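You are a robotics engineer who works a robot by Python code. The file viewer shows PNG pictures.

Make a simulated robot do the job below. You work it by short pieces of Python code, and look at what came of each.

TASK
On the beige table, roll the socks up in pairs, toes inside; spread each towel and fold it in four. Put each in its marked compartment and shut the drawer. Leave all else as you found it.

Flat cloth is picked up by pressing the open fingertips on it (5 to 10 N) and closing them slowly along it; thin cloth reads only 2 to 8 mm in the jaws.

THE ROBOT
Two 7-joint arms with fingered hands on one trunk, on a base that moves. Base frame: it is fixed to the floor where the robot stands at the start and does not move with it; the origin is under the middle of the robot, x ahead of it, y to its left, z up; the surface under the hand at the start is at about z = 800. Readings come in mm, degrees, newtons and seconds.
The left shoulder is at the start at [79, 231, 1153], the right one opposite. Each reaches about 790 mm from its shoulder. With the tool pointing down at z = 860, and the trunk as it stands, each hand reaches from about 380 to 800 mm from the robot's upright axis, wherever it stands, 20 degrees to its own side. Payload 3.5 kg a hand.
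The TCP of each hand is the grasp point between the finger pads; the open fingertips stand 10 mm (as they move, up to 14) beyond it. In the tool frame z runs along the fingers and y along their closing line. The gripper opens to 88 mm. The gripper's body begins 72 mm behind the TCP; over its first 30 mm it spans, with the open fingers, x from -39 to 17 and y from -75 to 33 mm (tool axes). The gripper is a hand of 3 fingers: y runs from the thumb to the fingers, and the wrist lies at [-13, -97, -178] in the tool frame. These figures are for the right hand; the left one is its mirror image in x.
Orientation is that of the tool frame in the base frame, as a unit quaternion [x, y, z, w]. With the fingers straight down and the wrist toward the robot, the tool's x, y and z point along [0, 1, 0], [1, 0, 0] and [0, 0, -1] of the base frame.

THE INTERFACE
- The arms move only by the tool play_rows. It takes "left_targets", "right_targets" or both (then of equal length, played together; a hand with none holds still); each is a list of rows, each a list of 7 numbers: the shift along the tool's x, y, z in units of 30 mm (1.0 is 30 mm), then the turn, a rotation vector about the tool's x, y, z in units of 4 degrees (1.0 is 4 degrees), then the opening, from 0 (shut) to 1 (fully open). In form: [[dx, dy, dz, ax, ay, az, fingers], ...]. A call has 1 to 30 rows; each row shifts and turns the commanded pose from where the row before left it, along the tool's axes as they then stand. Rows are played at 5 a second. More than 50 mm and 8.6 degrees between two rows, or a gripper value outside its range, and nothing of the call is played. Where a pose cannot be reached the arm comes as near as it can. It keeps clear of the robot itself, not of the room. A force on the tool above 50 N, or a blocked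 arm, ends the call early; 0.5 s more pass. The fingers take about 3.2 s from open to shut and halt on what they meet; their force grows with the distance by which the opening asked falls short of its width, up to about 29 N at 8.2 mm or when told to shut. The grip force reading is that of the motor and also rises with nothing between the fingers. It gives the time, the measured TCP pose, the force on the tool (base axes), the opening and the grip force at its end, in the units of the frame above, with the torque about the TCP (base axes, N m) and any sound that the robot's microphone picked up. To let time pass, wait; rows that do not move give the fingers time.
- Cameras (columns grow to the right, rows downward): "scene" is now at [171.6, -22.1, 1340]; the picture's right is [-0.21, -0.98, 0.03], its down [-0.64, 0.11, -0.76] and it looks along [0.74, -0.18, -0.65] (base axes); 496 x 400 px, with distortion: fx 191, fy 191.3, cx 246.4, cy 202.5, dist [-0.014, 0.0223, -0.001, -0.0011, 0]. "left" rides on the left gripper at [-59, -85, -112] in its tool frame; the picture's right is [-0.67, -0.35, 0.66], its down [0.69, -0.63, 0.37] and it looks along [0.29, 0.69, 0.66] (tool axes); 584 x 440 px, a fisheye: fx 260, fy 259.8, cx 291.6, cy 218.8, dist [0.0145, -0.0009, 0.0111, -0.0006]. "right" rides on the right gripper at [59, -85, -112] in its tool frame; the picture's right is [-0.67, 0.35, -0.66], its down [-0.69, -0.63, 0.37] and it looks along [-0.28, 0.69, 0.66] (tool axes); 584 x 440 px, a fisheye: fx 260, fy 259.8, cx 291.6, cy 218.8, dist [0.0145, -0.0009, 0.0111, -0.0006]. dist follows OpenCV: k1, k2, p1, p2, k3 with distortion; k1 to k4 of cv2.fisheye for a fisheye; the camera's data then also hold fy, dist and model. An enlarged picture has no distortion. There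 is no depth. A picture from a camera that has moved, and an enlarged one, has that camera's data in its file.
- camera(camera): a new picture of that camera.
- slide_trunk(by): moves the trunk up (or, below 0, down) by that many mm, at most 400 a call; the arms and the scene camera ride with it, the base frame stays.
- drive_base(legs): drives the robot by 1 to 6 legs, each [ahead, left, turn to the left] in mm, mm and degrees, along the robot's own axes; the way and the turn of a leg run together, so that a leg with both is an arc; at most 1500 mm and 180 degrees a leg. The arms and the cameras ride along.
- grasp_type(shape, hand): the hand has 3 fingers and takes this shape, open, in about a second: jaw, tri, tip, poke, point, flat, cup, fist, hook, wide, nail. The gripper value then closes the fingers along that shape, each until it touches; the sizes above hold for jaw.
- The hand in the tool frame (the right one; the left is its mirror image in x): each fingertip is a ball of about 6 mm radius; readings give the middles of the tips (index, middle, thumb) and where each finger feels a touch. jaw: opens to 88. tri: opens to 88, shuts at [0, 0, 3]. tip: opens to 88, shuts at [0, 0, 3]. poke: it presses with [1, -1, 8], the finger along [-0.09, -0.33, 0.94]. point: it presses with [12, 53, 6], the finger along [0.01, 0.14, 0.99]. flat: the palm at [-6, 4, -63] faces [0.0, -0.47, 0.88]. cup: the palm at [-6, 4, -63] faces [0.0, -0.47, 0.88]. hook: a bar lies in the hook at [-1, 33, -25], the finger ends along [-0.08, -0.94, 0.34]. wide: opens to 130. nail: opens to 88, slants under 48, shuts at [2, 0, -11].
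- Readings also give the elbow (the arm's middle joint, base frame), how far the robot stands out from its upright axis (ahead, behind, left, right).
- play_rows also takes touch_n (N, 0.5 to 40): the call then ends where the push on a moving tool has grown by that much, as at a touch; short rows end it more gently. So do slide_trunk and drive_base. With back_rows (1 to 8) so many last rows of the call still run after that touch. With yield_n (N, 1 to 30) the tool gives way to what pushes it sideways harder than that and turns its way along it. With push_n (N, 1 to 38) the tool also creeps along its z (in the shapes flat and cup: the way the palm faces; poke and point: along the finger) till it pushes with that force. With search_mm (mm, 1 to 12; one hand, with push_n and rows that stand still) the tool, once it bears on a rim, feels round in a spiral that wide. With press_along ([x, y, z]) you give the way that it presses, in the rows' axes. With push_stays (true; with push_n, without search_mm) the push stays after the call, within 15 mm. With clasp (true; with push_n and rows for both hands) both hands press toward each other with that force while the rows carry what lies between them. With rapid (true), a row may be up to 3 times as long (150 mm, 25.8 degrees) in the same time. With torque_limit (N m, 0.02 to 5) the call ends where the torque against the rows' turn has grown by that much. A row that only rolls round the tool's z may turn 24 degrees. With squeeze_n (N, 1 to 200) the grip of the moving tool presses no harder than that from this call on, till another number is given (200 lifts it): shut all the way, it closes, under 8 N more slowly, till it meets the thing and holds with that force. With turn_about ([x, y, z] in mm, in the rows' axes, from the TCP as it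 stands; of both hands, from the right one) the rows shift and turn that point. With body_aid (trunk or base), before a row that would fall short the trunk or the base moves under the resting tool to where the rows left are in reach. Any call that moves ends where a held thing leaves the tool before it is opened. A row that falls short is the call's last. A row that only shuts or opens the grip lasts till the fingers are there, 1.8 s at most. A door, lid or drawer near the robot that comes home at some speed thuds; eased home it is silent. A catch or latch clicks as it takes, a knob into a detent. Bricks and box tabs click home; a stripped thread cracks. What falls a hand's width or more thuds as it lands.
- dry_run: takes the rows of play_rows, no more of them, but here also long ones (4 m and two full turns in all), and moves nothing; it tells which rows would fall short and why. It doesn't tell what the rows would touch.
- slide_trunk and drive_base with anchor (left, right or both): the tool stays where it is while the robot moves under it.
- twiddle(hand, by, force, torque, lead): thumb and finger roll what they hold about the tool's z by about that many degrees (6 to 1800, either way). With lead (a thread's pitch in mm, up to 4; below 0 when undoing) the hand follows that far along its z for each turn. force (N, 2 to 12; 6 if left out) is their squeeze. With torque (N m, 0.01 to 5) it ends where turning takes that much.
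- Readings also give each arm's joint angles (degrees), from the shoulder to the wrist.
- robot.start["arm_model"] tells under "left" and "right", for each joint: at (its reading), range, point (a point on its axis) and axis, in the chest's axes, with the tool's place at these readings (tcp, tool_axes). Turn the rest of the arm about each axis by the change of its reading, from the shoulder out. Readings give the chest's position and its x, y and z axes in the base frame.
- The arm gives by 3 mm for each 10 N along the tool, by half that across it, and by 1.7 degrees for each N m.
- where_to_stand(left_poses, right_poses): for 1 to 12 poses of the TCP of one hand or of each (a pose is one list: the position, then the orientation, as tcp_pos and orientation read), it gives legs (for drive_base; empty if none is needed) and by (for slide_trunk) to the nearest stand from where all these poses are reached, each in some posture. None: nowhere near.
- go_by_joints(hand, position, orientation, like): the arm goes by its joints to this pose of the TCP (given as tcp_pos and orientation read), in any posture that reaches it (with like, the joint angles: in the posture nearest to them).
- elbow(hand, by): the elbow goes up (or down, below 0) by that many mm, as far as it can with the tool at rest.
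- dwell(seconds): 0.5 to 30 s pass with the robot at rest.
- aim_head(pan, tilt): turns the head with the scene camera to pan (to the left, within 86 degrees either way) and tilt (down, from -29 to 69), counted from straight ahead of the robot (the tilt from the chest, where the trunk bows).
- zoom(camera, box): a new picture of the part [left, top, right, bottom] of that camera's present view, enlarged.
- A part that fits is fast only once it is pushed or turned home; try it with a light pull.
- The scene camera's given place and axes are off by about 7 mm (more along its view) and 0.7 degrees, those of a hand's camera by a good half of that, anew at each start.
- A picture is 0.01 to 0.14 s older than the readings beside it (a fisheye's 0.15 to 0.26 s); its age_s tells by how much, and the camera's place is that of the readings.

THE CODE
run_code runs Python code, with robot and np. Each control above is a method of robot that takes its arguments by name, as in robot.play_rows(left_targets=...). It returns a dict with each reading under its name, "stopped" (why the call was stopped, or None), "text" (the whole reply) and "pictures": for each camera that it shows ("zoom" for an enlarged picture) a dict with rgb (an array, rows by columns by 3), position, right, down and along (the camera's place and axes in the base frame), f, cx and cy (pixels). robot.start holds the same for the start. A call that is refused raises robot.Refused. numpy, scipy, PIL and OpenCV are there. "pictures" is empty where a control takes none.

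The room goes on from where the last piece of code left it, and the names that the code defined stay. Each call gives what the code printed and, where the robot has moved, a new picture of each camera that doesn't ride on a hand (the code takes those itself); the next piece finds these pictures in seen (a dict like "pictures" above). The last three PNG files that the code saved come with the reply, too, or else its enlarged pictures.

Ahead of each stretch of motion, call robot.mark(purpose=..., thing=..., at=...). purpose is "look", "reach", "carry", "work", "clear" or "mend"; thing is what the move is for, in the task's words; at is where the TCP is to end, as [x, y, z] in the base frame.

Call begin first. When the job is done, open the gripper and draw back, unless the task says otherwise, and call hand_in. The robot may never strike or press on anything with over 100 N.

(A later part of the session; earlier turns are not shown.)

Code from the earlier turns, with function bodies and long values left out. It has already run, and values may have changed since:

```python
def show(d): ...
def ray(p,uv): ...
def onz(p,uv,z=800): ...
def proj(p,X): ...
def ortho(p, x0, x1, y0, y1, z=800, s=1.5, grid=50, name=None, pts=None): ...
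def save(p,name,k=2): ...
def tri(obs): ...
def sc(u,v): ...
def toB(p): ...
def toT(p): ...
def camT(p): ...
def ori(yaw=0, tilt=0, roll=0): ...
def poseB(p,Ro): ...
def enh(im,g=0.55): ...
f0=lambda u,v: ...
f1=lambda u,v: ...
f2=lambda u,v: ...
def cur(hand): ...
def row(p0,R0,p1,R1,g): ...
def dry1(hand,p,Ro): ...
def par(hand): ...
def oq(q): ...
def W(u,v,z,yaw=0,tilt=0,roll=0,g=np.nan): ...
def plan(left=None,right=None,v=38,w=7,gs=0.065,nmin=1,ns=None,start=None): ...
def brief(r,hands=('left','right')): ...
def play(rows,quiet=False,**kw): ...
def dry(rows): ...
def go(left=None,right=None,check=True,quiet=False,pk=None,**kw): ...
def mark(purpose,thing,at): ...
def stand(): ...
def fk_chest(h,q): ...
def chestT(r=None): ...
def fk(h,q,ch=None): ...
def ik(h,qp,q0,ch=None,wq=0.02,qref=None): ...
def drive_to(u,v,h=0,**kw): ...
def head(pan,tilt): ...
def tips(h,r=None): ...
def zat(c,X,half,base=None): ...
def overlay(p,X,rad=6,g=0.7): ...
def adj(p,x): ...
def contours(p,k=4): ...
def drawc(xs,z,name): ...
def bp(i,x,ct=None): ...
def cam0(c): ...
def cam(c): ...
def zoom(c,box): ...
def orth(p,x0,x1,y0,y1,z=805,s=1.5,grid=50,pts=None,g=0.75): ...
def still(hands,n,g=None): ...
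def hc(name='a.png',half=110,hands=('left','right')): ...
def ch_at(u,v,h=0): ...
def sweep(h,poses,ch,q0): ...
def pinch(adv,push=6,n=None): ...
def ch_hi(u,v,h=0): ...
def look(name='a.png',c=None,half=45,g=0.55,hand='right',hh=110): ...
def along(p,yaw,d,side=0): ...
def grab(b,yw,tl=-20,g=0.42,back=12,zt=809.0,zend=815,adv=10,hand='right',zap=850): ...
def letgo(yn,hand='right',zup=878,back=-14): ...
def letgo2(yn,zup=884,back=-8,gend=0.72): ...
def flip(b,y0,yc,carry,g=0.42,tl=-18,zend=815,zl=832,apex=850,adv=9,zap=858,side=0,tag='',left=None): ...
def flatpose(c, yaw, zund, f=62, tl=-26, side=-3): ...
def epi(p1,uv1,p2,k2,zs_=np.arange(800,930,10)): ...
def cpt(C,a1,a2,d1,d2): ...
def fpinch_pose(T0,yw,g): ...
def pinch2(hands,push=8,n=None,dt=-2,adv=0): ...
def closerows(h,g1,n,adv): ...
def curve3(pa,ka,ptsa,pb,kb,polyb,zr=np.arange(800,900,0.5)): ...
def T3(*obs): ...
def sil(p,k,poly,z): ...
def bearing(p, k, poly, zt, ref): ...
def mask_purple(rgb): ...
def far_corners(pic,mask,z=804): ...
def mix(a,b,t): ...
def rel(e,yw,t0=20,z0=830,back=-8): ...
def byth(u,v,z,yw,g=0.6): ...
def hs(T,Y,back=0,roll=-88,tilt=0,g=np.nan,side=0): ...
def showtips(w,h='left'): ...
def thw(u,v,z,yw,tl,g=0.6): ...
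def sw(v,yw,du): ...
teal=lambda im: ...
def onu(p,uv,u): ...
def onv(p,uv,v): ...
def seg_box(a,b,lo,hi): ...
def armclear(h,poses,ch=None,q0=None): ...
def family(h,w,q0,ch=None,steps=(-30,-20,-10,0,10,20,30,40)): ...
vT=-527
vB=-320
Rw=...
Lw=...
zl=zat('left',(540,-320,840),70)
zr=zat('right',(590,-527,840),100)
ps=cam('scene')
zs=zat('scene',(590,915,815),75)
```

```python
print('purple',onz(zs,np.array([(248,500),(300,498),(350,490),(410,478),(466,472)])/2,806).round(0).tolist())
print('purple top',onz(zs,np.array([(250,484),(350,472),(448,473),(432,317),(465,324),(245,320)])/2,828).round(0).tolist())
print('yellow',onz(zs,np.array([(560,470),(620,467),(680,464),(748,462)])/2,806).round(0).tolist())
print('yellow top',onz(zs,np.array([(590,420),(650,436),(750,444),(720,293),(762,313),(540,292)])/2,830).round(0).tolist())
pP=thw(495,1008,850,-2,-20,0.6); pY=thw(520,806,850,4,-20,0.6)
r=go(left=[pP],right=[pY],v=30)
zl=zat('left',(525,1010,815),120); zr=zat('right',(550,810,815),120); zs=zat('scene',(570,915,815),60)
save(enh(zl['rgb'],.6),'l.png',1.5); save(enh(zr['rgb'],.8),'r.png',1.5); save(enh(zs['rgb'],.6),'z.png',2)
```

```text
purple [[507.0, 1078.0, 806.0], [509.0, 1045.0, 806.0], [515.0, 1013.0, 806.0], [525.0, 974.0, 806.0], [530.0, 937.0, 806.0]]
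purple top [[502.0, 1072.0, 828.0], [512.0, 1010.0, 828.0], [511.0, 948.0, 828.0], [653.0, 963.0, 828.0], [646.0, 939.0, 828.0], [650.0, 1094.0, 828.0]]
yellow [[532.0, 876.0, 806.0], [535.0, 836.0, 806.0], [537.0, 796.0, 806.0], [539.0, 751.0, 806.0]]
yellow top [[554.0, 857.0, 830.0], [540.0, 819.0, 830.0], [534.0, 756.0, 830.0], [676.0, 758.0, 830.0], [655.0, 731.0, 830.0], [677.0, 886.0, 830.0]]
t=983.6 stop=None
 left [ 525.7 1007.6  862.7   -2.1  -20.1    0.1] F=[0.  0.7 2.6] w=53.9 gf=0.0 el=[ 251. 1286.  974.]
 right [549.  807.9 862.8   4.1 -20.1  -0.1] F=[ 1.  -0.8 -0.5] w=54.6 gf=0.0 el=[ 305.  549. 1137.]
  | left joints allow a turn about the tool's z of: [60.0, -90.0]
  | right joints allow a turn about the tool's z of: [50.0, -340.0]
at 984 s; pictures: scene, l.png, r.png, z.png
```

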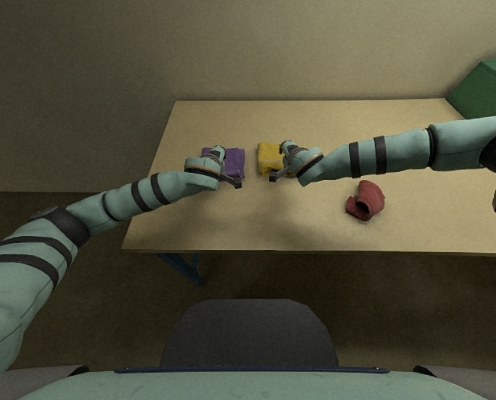

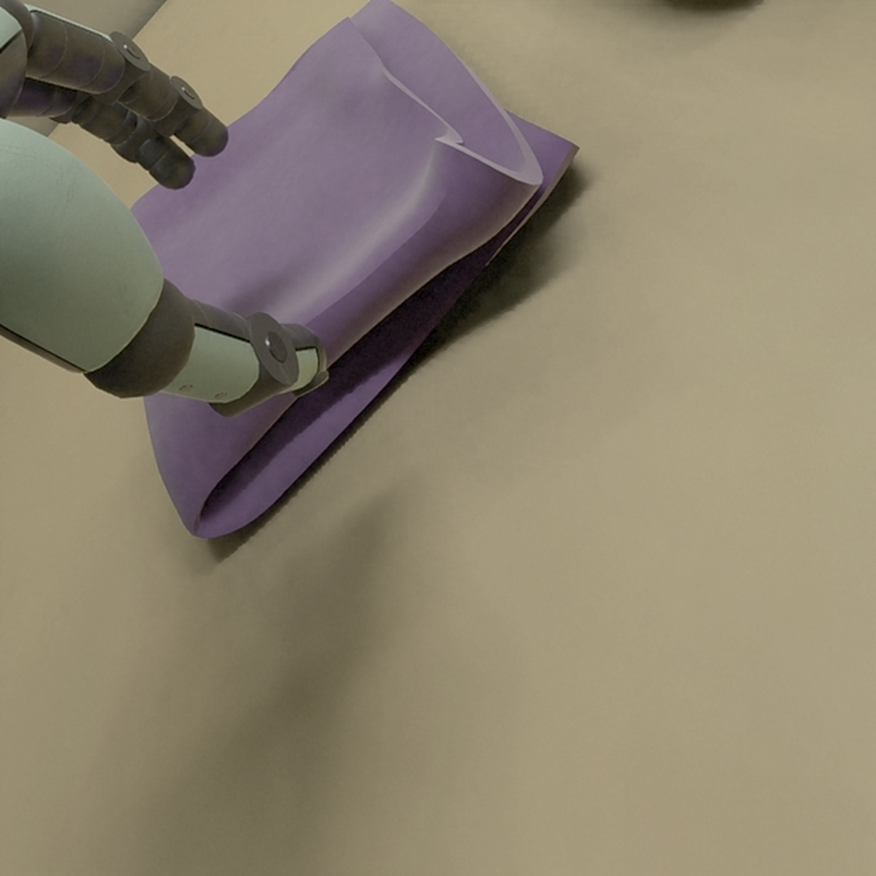

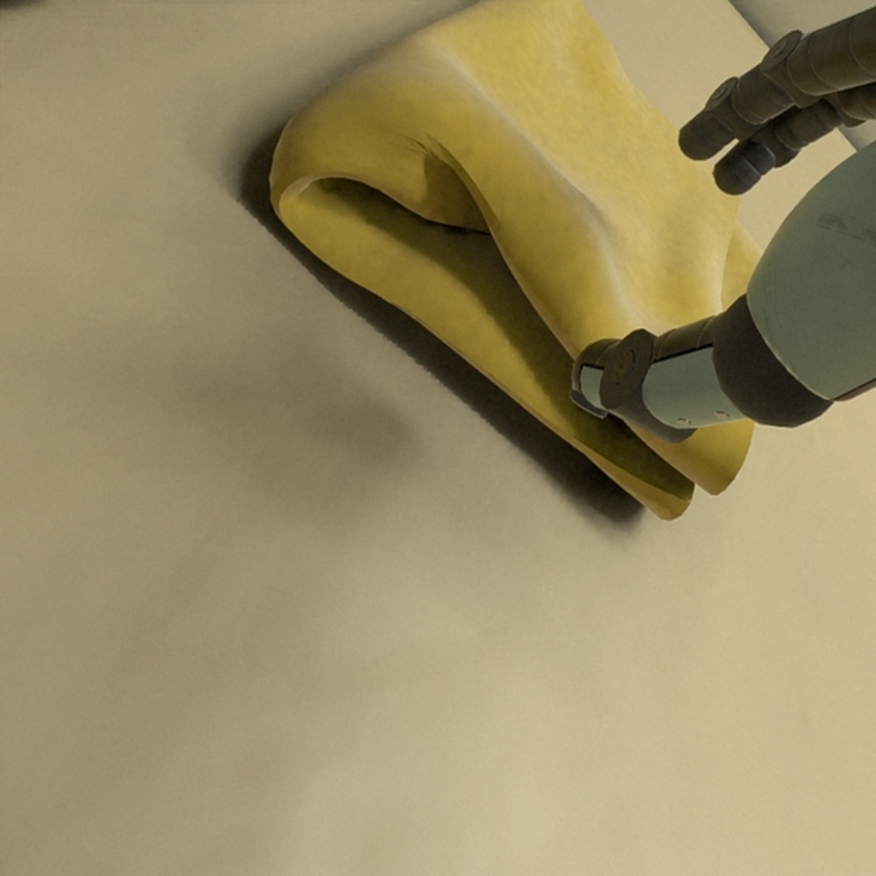

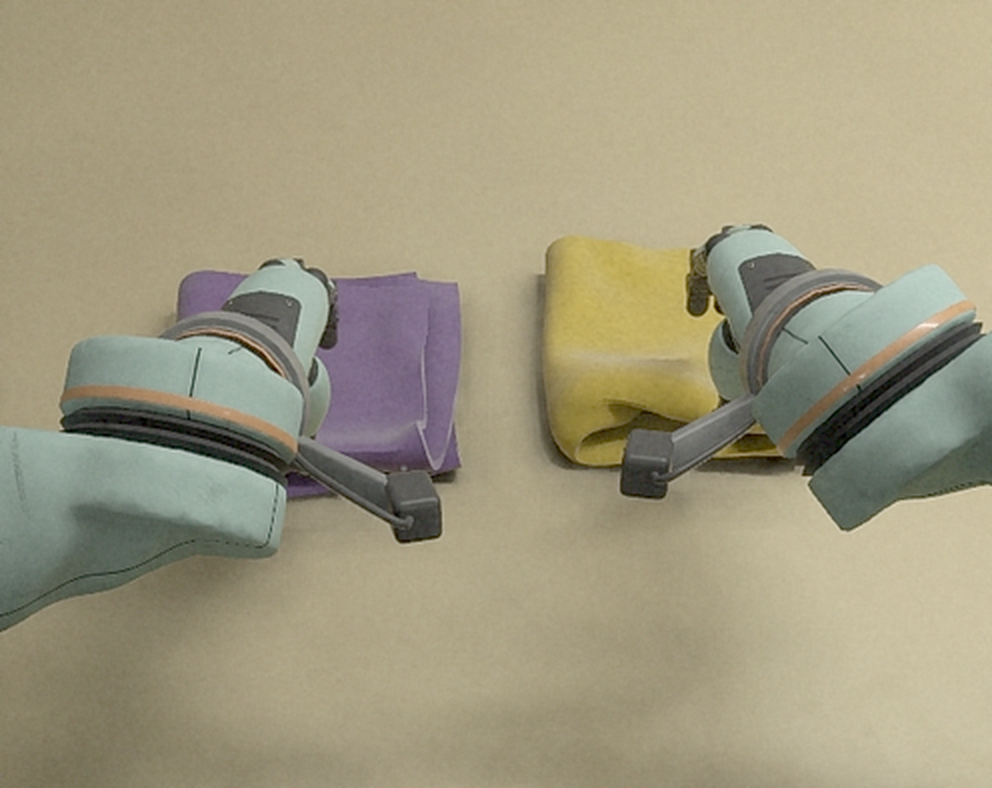

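```python
lp=[(240,528),(330,445),(400,372),(450,312),(490,262),(578,150)]
for z in (806,812): print('purple',z,onz(zl,np.array(lp)/1.5,z).round(0)[:,:2].tolist())
print('shadow',onz(zl,np.array([(330,452),(410,368),(480,325),(545,285)])/1.5,800).round(0)[:,:2].tolist())
print('top edge',onz(zl,np.array([(335,362),(440,272),(535,190)])/1.5,826).round(0)[:,:2].tolist())
T3((zs,2,(459,467)),(zl,1.5,(578,149)));T3((zs,2,(437,472)),(zl,1.5,(538,184)))
ly=[(320,258),(400,308),(480,372),(560,438),(665,518)]
for z in (806,812): print('yellow',z,onz(zr,np.array(ly)/1.5,z).round(0)[:,:2].tolist())
print('shadow',onz(zr,np.array([(320,282),(400,345),(480,415),(560,480),(620,525)])/1.5,800).round(0)[:,:2].tolist())
print('top edge',onz(zr,np.array([(495,240),(560,345),(715,492)])/1.5,828).round(0)[:,:2].tolist())
```

```text
purple 806 [[507.0, 1072.0], [509.0, 1036.0], [513.0, 1009.0], [518.0, 989.0], [522.0, 973.0], [532.0, 938.0]]
purple 812 [[502.0, 1066.0], [505.0, 1032.0], [508.0, 1006.0], [513.0, 987.0], [517.0, 972.0], [526.0, 938.0]]
shadow [[512.0, 1040.0], [517.0, 1008.0], [514.0, 986.0], [512.0, 967.0]]
top edge [[511.0, 1015.0], [511.0, 980.0], [512.0, 952.0]]
[528.1 937.5 809.6] [0.3 0.3]
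[509.1 949.1 828.8] [1.3 1.3]
yellow 806 [[532.0, 859.0], [536.0, 838.0], [537.0, 813.0], [537.0, 785.0], [540.0, 745.0]]
yellow 812 [[527.0, 859.0], [531.0, 839.0], [532.0, 815.0], [532.0, 788.0], [535.0, 750.0]]
shadow [[532.0, 855.0], [533.0, 831.0], [532.0, 805.0], [533.0, 777.0], [534.0, 755.0]]
top edge [[550.0, 834.0], [539.0, 806.0], [537.0, 749.0]]
at 984 s; pictures: none, as the robot has not moved
```

```python
def scoop(b,yw,t=(-20,-13,-18,-22),back=13):
    P=lambda d:along(b,yw,d)
    w0=thw(*P(-back),807.8,yw,t[0],0.56); w1=thw(*P(-back+3),807.2,yw,t[1],0.56); w2=thw(*P(-back+22),807.5,yw,t[2],0.33); w3=thw(*P(-back+36),808.3,yw,t[3],0.15); w4=w3.copy(); w4[6]=0
    return w0,[w1,w2,w3,w4,w4]
p0,pS=scoop((514,990),4); y0,yS=scoop((535,797),4)
print(dry(plan(left=[p0]+pS,right=[y0]+yS)))
r=go(left=[p0+np.array([-1,0,14,0,0,0,0]),p0],right=[y0+np.array([-1,0,14,0,0,0,0]),y0],v=[14,7])
print(tips('left'),tips('right'))
hc('a.png',120)
```

```text
(True, 'every row is in reach')
t=985.1 stop=None
 left [528.1 990.9 821.    4.1 -19.8  -0.1] F=[2.  2.5 4.1] w=49.5 gf=0.2 el=[ 251. 1252.  950.]
 right [550.  798.  821.3   3.7 -20.    0. ] F=[ 0.5 -1.2  3. ] w=48.4 gf=0.1 el=[ 303.  549. 1107.]
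  | left_touch: [-, -, [-3.5, -34.2, 10.6]]
  | right_touch: [-, -, [3.2, -33.8, 9.9]]
  | left joints allow a turn about the tool's z of: [80.0, -80.0]
  | right joints allow a turn about the tool's z of: [110.0, -340.0]
[[ 557.   987.6  828.3]
 [ 557.6 1001.7  828.6]
 [ 500.3  989.   808.4]] [[578.2 805.4 828.7]
 [581.4 791.  828.2]
 [523.2 795.8 809.2]]
at 985 s; pictures: scene, a.png
```

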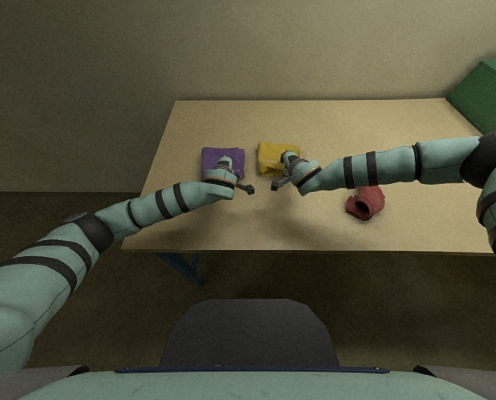

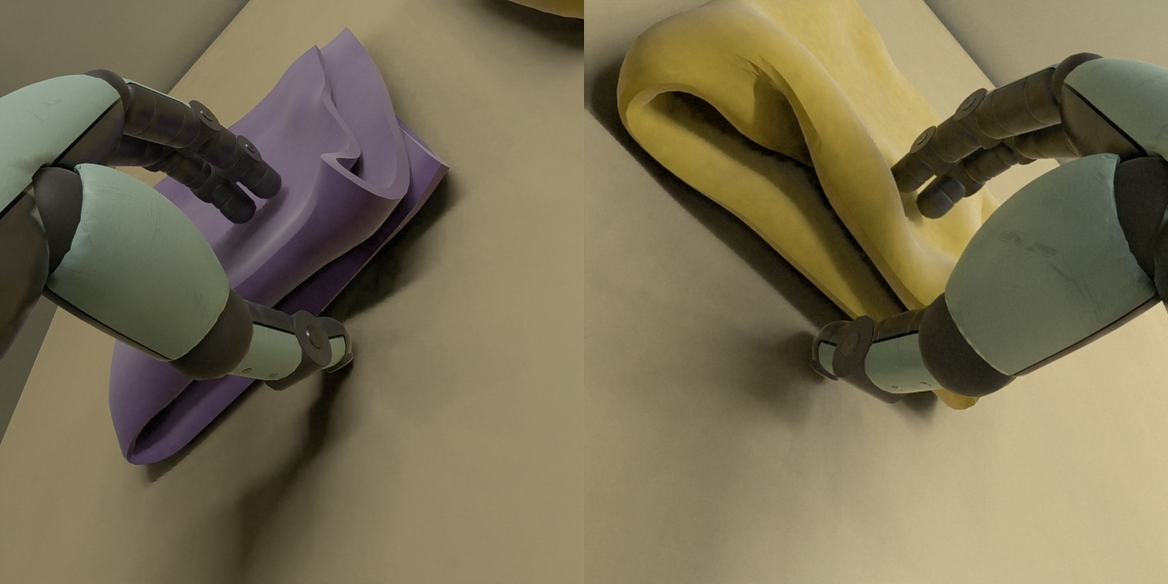

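```python
_,pS=scoop((514,990),4,t=(-20,-10,-15,-20)); _,yS=scoop((535,797),4,t=(-20,-10,-15,-20))
r=go(left=pS,right=yS,ns=[3,5,4,3,2])
hc('a.png',130)
```

```text
t=988.9 stop=None
 left [548.6 992.9 816.2   4.1 -20.4  -0. ] F=[-1.3  0.9  7.1] w=9.5 gf=29.5 el=[ 255. 1247.  955.]
 right [569.3 799.4 818.1   4.  -20.    0.1] F=[-1.1 -1.3  9.4] w=8.8 gf=29.0 el=[ 308.  559. 1106.]
  | left_mean force: [-1.05, 0.53, 7.05]
  | right_mean force: [-1.57, -1.1, 9.27]
  | left joints allow a turn about the tool's z of: [70.0, -90.0]
  | right joints allow a turn about the tool's z of: [110.0, -340.0]
at 989 s; pictures: scene, a.png
```

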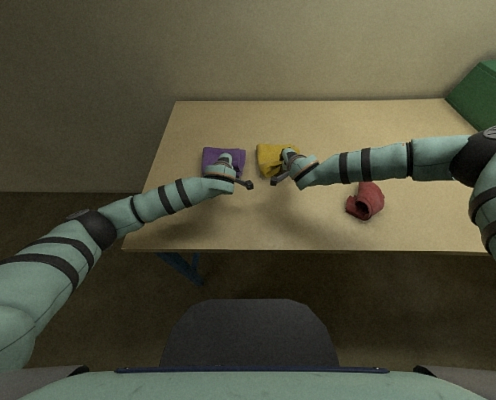

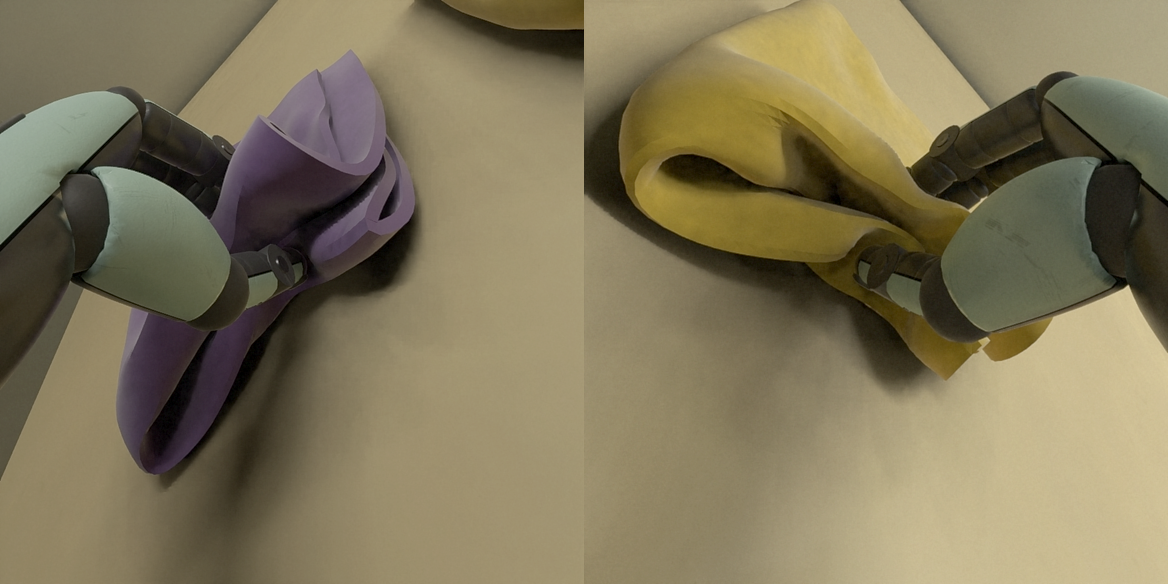

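```python
hc('a.png',55)
zs=zat('scene',(570,900,815),55); save(enh(zs['rgb'],.6),'z.png',2)
```

```text
at 989 s; pictures: a.png, z.png
```

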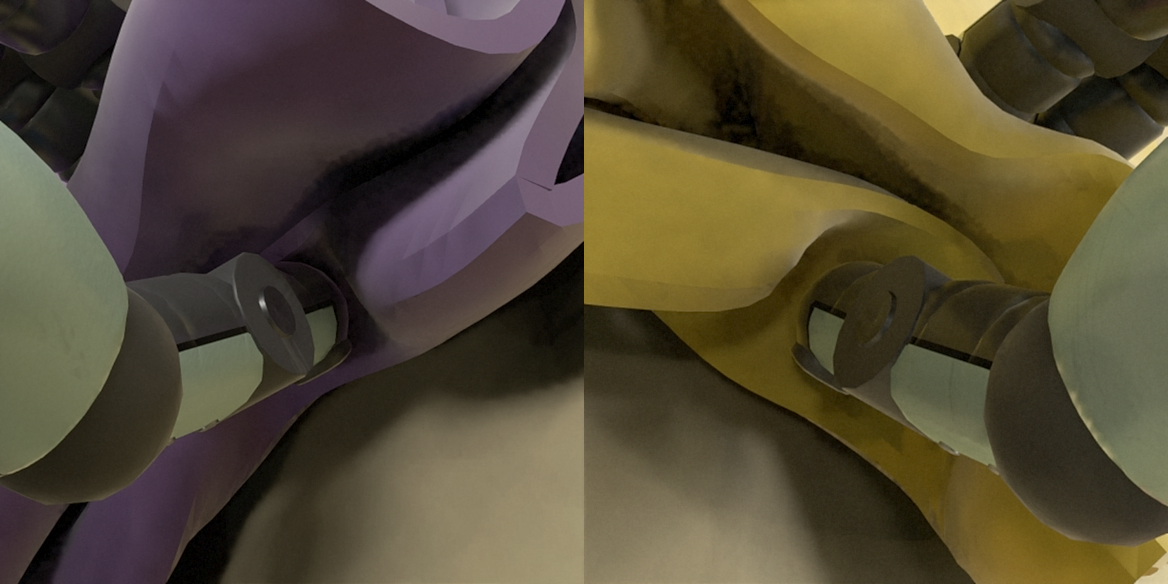

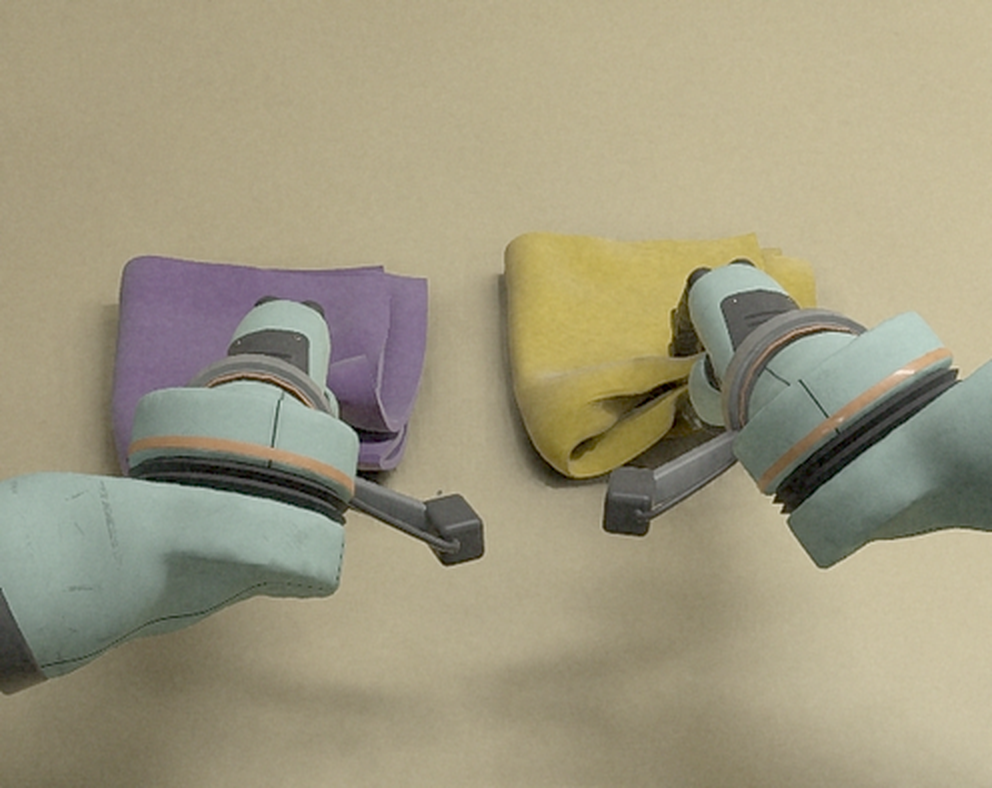

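```python
mark('carry','yellow and purple towels',(560,800,1090))
pl_,pr_=par('left'),par('right')
r=go(left=[pl_+np.array([4,4,36,0,-8,0,0])],right=[pr_+np.array([4,-2,36,0,-8,0,0])],v=10)
hc('a.png',130)
```

```text
t=990.3 stop=None
 left [553.1 996.6 850.1   4.2 -28.2   0. ] F=[-1.   1.3  0.6] w=7.0 gf=29.1 el=[ 255. 1257.  959.]
 right [573.7 797.9 849.3   4.3 -27.8  -0. ] F=[ 0.3 -0.6 -0.5] w=7.7 gf=29.2 el=[ 302.  547. 1110.]
  | left joints allow a turn about the tool's z of: [240.0, -90.0]
  | right joints allow a turn about the tool's z of: [110.0, -330.0]
at 990 s; pictures: scene, a.png
```

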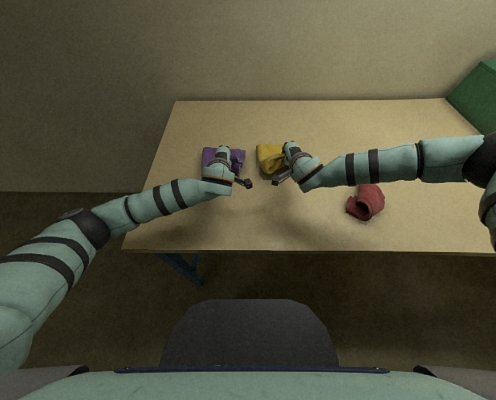

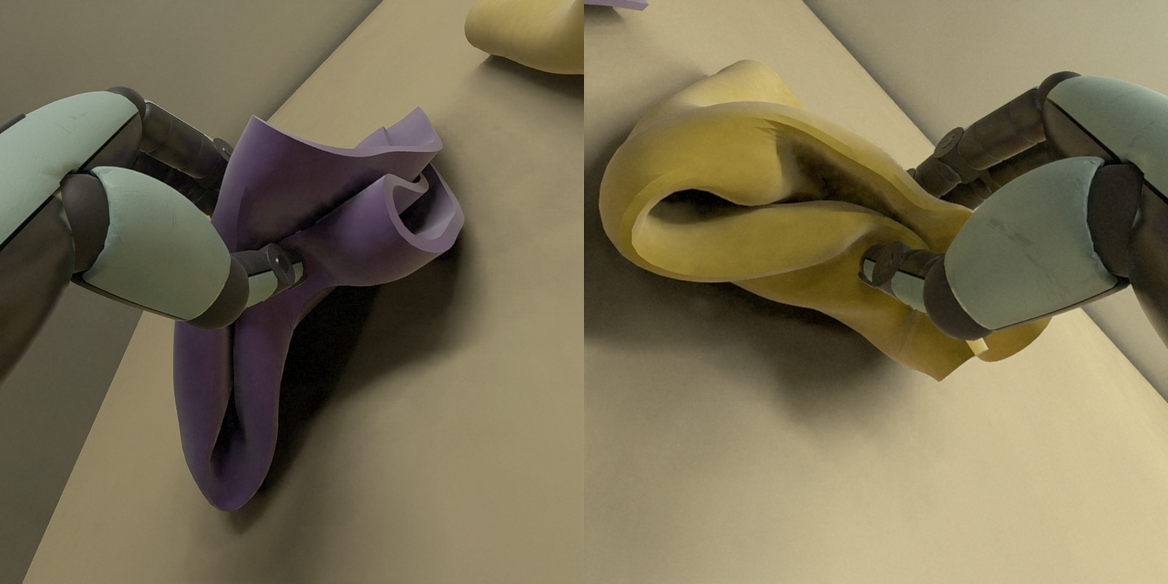

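```python
Lw=[W(578,1005,915,3,-40,0,0),W(570,1060,1095,-4,-45,0,0)]
Rw=[W(598,795,915,3,-40,0,0),W(585,790,1105,0,-45,0,0)]
r=go(left=Lw,right=Rw,v=[16,26])
ps=cam('scene'); save(ps,'s.png',2)
zl=zat('left',par('left')[:3]+[20,0,-50],160); zr=zat('right',par('right')[:3]+[20,0,-50],160)
save(enh(zl['rgb'],.6),'l.png',1.5); save(enh(zr['rgb'],.7),'r.png',1.5)
```

```text
t=993.2 stop=None
 left [ 570.  1059.7 1094.9   -4.2  -44.7    0.2] F=[-1.   1.   2.4] w=6.2 gf=28.8 el=[ 263. 1341. 1080.]
 right [ 584.5  790.1 1105.2   -0.3  -45.     0.1] F=[ 1.5  1.2 -1.8] w=5.5 gf=28.8 el=[ 276.  519. 1220.]
  | left joints allow a turn about the tool's z of: [60.0, -110.0]
  | right joints allow a turn about the tool's z of: [110.0, -340.0]
at 994 s; pictures: scene, s.png, l.png, r.png
```

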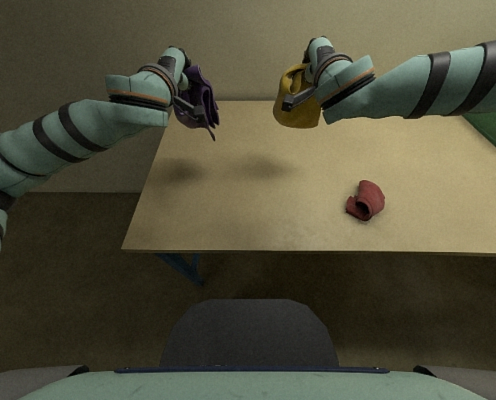

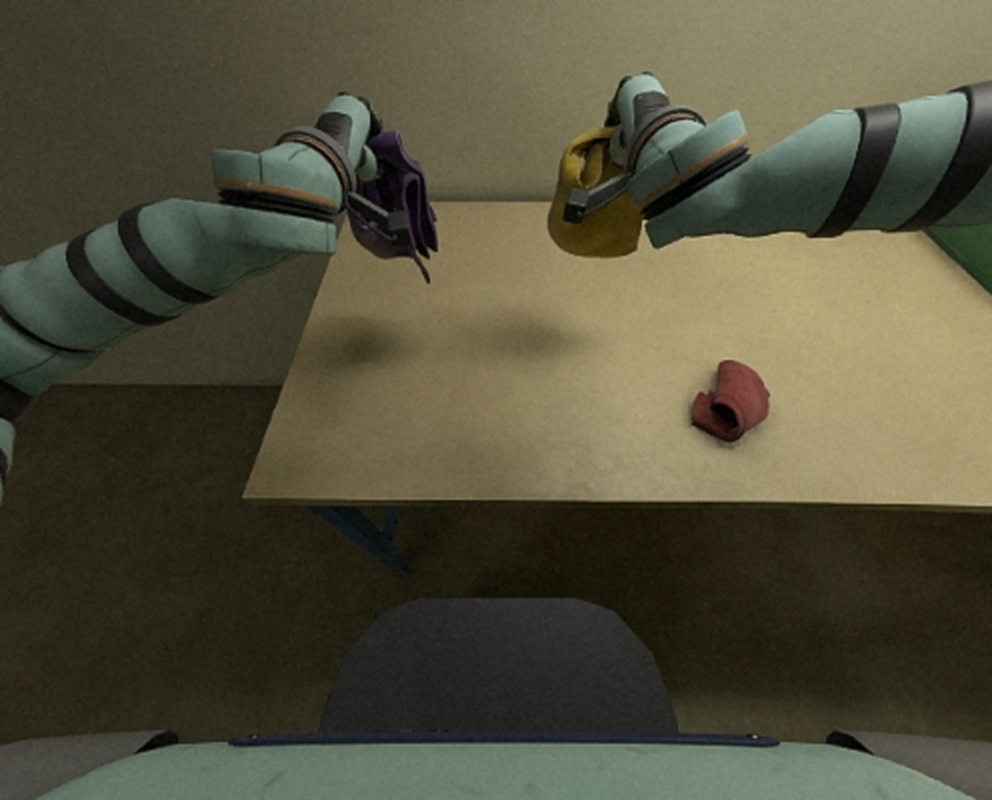

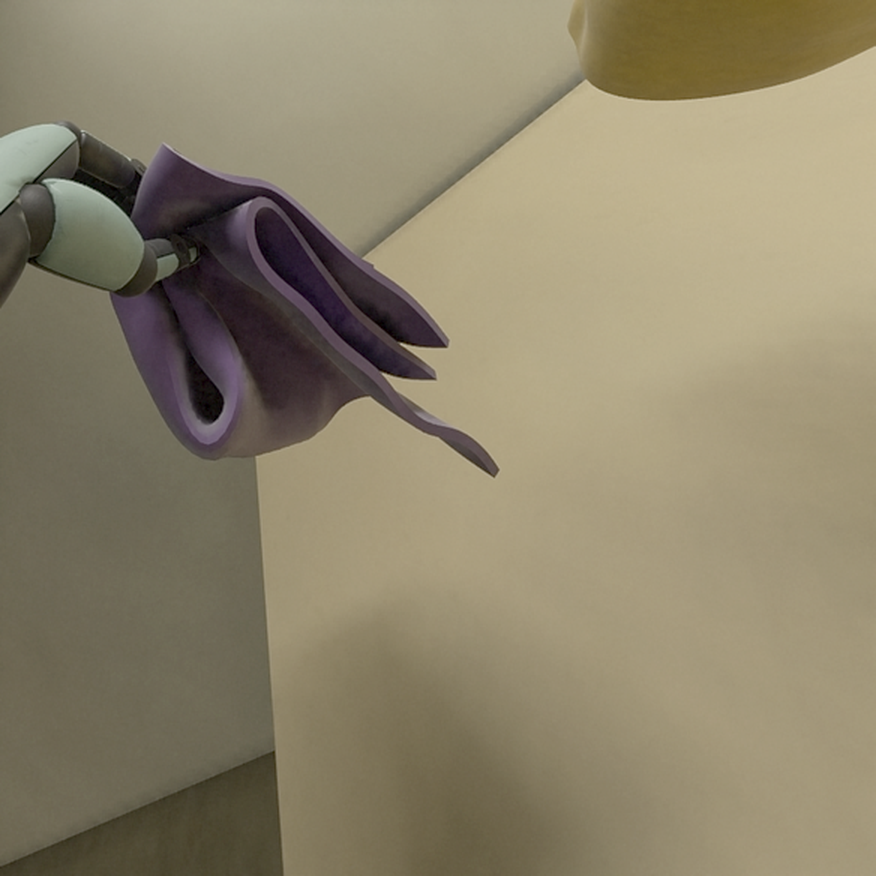

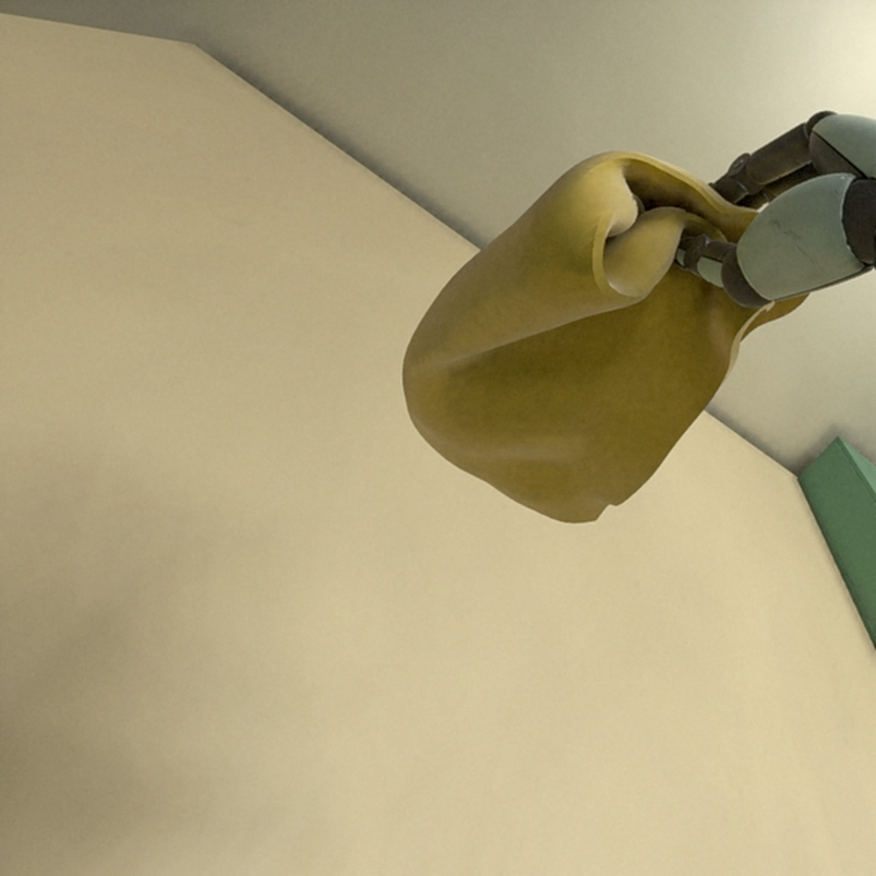

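```python
zsP=zat('scene',par('left')[:3]+[10,0,-70],40); zsY=zat('scene',par('right')[:3]+[10,10,-70],40)
save(enh(zsP['rgb'],.55),'p.png',2); save(enh(zsY['rgb'],.7),'y.png',2)
zx=zat('left',par('right')[:3]+[10,10,-70],70); save(enh(zx['rgb'],.7),'x.png',1.5)
```

```text
at 995 s; pictures: p.png, y.png, x.png
```

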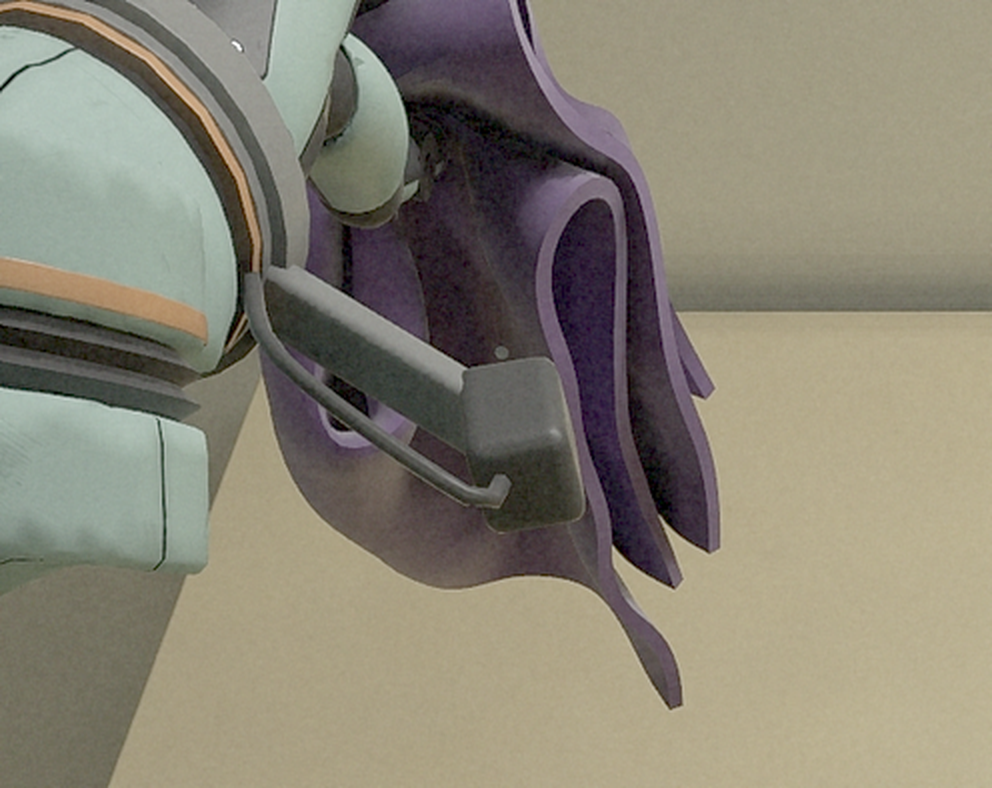

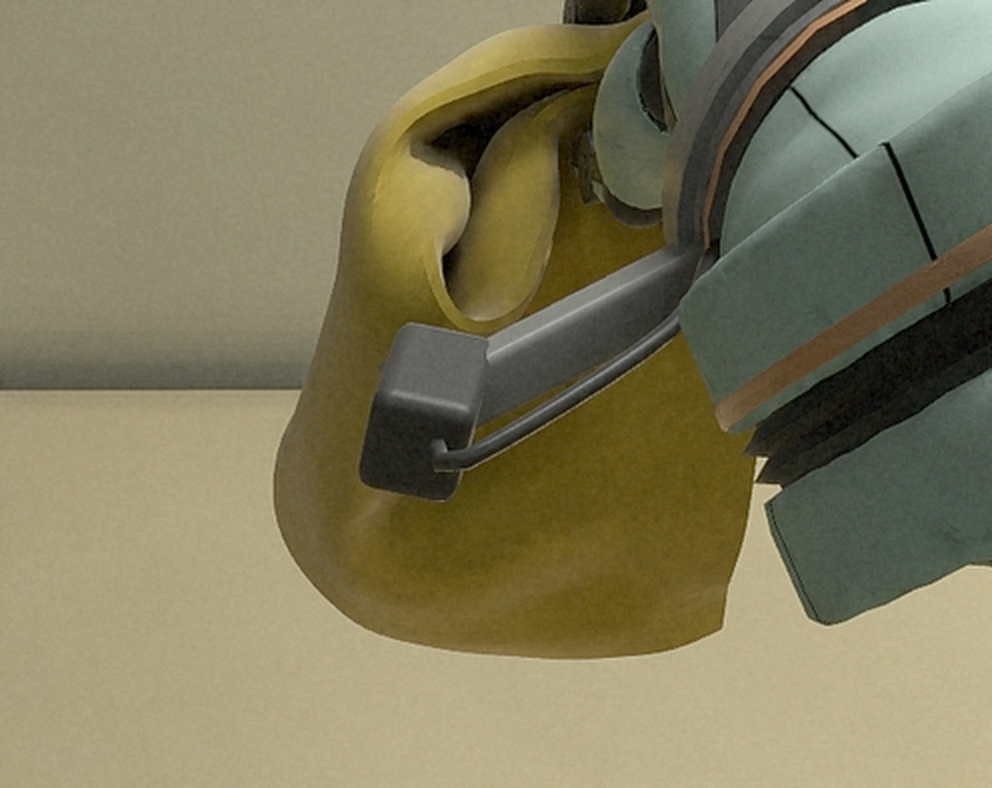

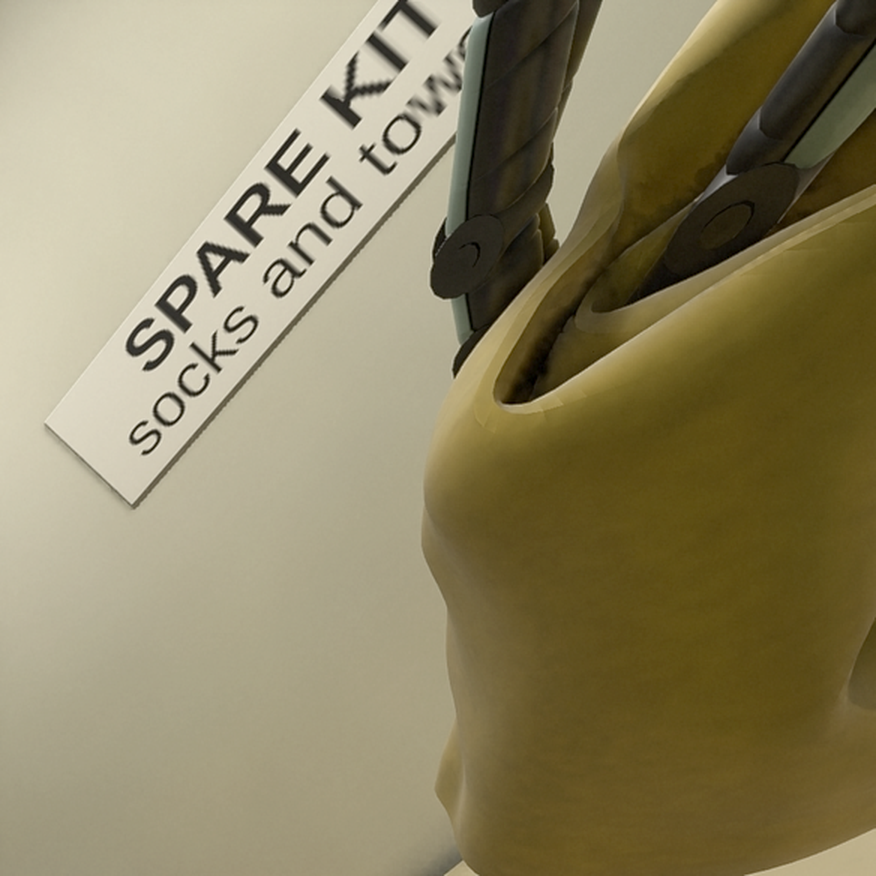

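```python
tl_=par('left')[:3]; tr_=par('right')[:3]
for n,a,b in [('bottom',(676,707),(495,474)),('2nd',(677,585),(434,377)),('3rd',(713,550),(446,345)),('top',(709,396),(373,265)),('spine near',(350,440),(205,443)),('spine far',(455,588),(310,435)),('low tube right',(595,182),(258,202))]:
    X,e=tri([(zsP,np.array(a)/2),(zl,np.array(b)/1.5)]); print('P',n,(X-tl_).round(0),np.round(e,1))
for n,a,b in [('corner',(722,628),(598,519)),('spine near',(475,325),(620,297)),('spine far',(276,500),(405,375)),('bottom mid',(400,638),(470,475))]:
    X,e=tri([(zsY,np.array(a)/2),(zr,np.array(b)/1.5)]); print('Y',n,(X-tr_).round(0),np.round(e,1))
```

```text
P bottom [  -9.  -32. -159.] [4.7 4.7]
P 2nd [  15.  -37. -134.] [1.3 1.3]
P 3rd [   4.  -52. -114.] [1. 1.]
P top [ 23. -54. -79.] [0.5 0.5]
P spine near [-67.  15. -35.] [1. 1.]
P spine far [  11.   29. -126.] [5.2 5.2]
P low tube right [ -3. -38.  -9.] [0. 0.]
Y corner [  -6.  -63. -127.] [0.1 0.1]
Y spine near [-90.  43.   2.] [1.7 1.7]
Y spine far [-48.  64. -64.] [11. 11.]
Y bottom mid [-43.  27. -98.] [11.3 11.3]
at 995 s; pictures: none, as the robot has not moved
```

```python
mark('carry','purple towel',(405,-480,850))
r=go(left=[W(520,1010,1125,-35,-38,-12,0)],right=[W(575,660,1105,6,-42,-12,0)],v=30,quiet=True)
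r=drive_to(-75,-505,0)
ps=cam('scene'); save(ps,'s.png',2)
zs=zat('scene',(500,-500,860),90); save(enh(zs['rgb'],.6),'z.png',2)
hc('a.png',200)
```

```text
stand [ -75.  -525.8   -0.2]
t=1005.0 stop=None
 left [ 493.1 -439.3 1124.6  -35.9  -38.2  -12.1] F=[-0.6  0.   1.9] w=5.9 gf=29.0 el=[ 212.  -69. 1130.]
 right [ 545.6 -789.9 1105.4    5.7  -42.1  -12.3] F=[ 0.9  0.  -2.4] w=5.3 gf=29.1 el=[  153. -1009.  1232.]
at 1007 s; pictures: scene, s.png, z.png, a.png
```

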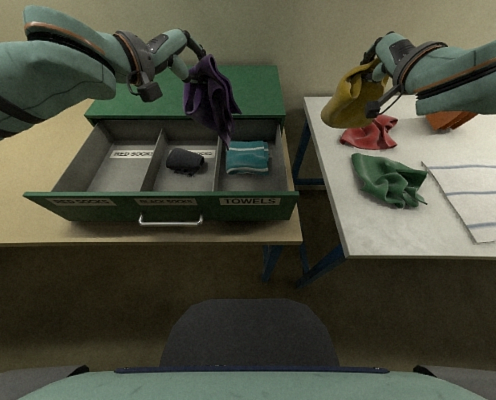

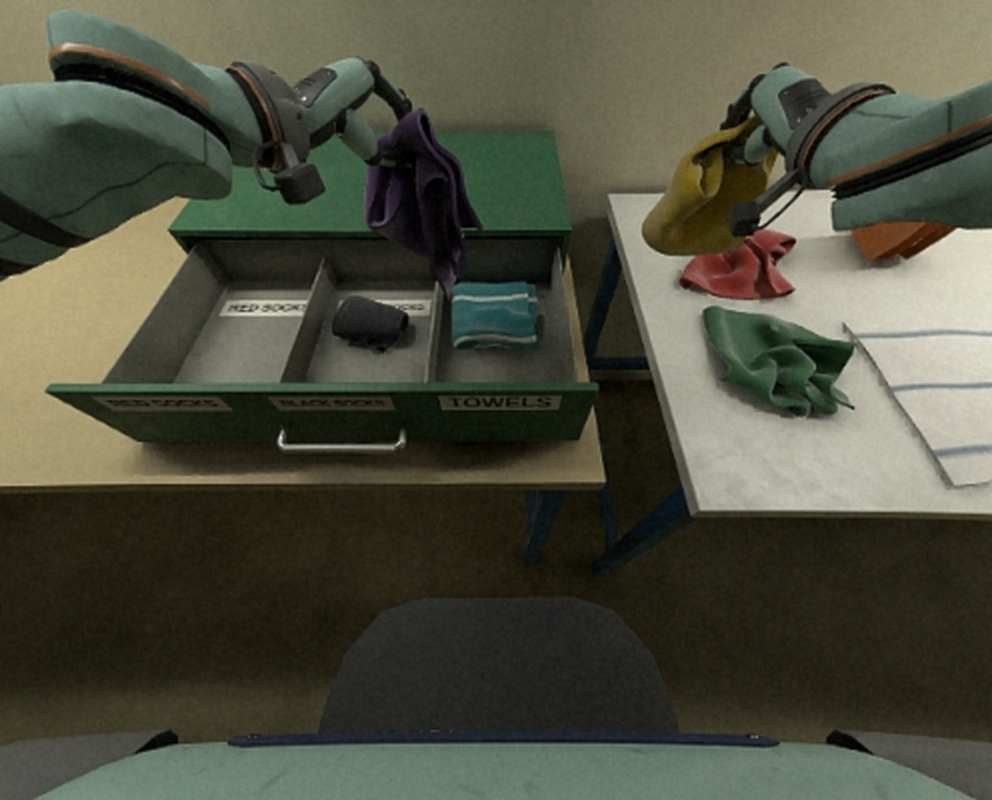

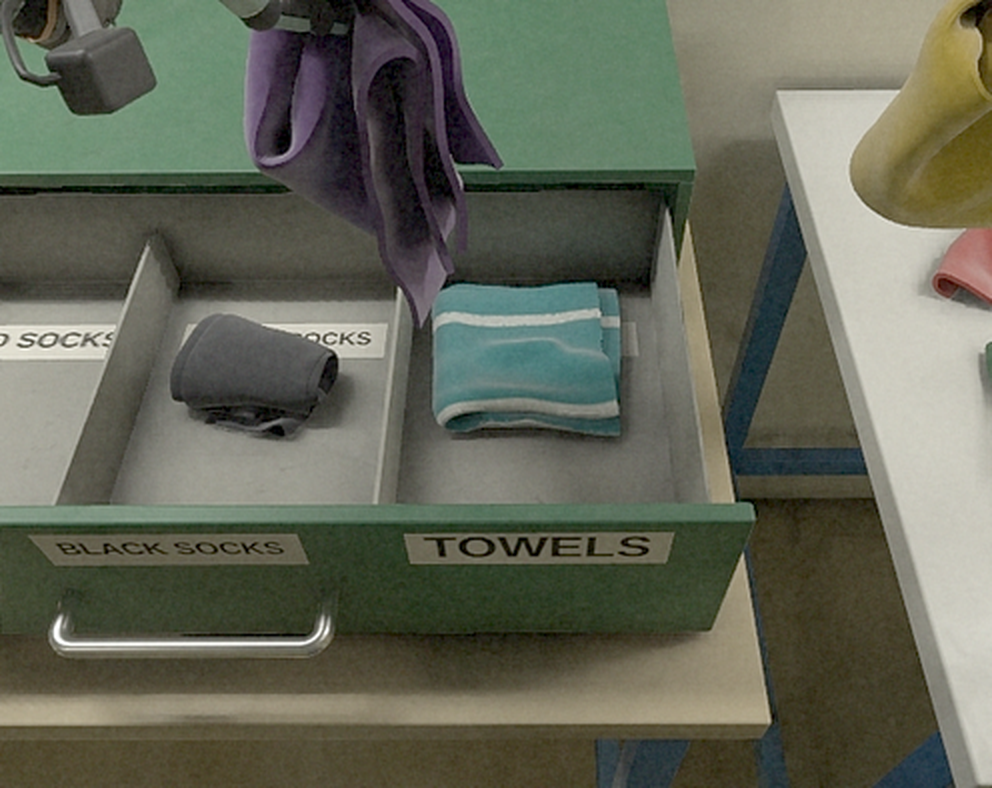

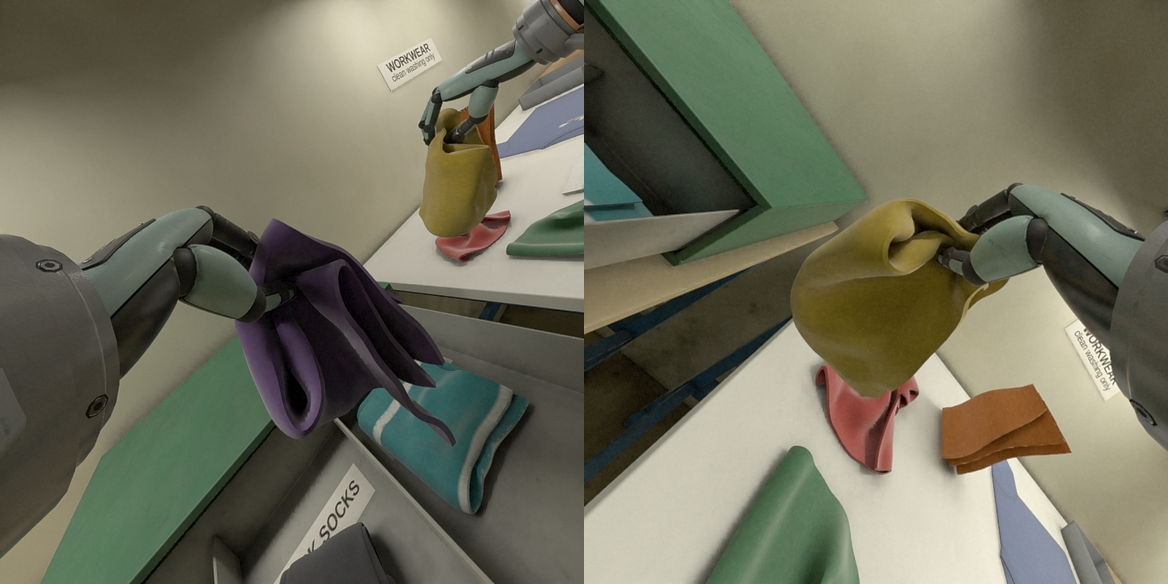

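```python
print('div2 top',onz(zs,np.array([(392,350),(383,430),(376,502)])/2,878).round(0).tolist())
print('right wall top',onz(zs,np.array([(668,215),(690,350),(710,500)])/2,915).round(0).tolist())
print('front top',onz(zs,np.array([(100,507),(500,505),(752,504)])/2,938).round(0).tolist())
print('teal near',onz(zs,np.array([(455,430),(530,428),(620,435)])/2,828).round(0).tolist())
uP=410
Lw=[W(430,-560,1090,-80,-45,-20,0),W(uP,-588,1020,-90,-48,-20,0),W(uP,-586,978,-90,-48,-20,0),W(uP,-520,955,-90,-40,-20,0),W(uP,-445,925,-90,-28,-20,0),W(uP,-452,895,-90,-18,-20,0),W(uP,-476,862,-90,-8,-20,0)]
print(dry(plan(left=Lw)))
q=armclear('left',Lw)
def campos(w,h): return w[:3]+oq(w).apply([-59 if h=='left' else 59,-85,-112])
print([campos(w,'left').round(0).tolist() for w in Lw])
```

```text
div2 top [[529.0, -424.0, 878.0], [453.0, -424.0, 878.0], [392.0, -425.0, 878.0]]
right wall top [[633.0, -631.0, 915.0], [489.0, -632.0, 915.0], [366.0, -630.0, 915.0]]
front top [[347.0, -285.0, 938.0], [346.0, -507.0, 938.0], [346.0, -647.0, 938.0]]
teal near [[495.0, -468.0, 828.0], [497.0, -525.0, 828.0], [490.0, -593.0, 828.0]]
(True, 'every row is in reach')
[ 430. -560. 1090.  -80.  -45.  -20.] err 0.1 el [ 254. -185.  995.] wr [ 427. -363. 1139.] [ 434. -417. 1132.] clear 92 198 [ 61.  33. -25.  98. 116. -59.   2.]
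[ 410. -588. 1020.  -90.  -48.  -20.] err 0.0 el [ 235. -221.  948.] wr [ 438. -391. 1060.] [ 436. -446. 1055.] clear 54 127 [ 54.  23. -26.  91. 124. -65. -15.]
[ 410. -586.  978.  -90.  -48.  -20.] err 0.0 el [ 220. -225.  928.] wr [ 438. -389. 1018.] [ 436. -444. 1013.] clear 32 93 [ 50.  22. -26.  88. 125. -67. -21.]
[ 410. -520.  955.  -90.  -40.  -20.] err 0.0 el [ 216. -180.  943.] wr [ 447. -331. 1020.] [ 443. -385. 1008.] clear 40 88 [ 49.  30. -26.  88. 132. -76. -19.]
[ 410. -445.  925.  -90.  -28.  -20.] err 0.0 el [ 213. -140.  969.] wr [ 460. -276. 1025.] [ 452. -326. 1004.] clear 55 84 [ 50.  40. -28.  86. 139. -89. -18.]
[ 410. -452.  895.  -90.  -18.  -20.] err 0.0 el [ 229. -153.  979.] wr [ 470. -305. 1021.] [ 459. -350.  992.] clear 57 80 [ 55.  38. -34.  82. 135. -92. -15.]
[ 410. -476.  862.  -90.   -8.  -20.] err 0.0 el [ 248. -184.  985.] wr [ 478. -355. 1010.] [ 464. -394.  974.] clear 54 78 [ 60.  34. -41.  78. 129. -95. -13.]
[[358.0, -431.0, 1128.0], [359.0, -448.0, 1051.0], [359.0, -446.0, 1009.0], [365.0, -383.0, 1004.0], [375.0, -317.0, 1001.0], [382.0, -337.0, 991.0], [388.0, -376.0, 975.0]]
at 1007 s; pictures: scene
```

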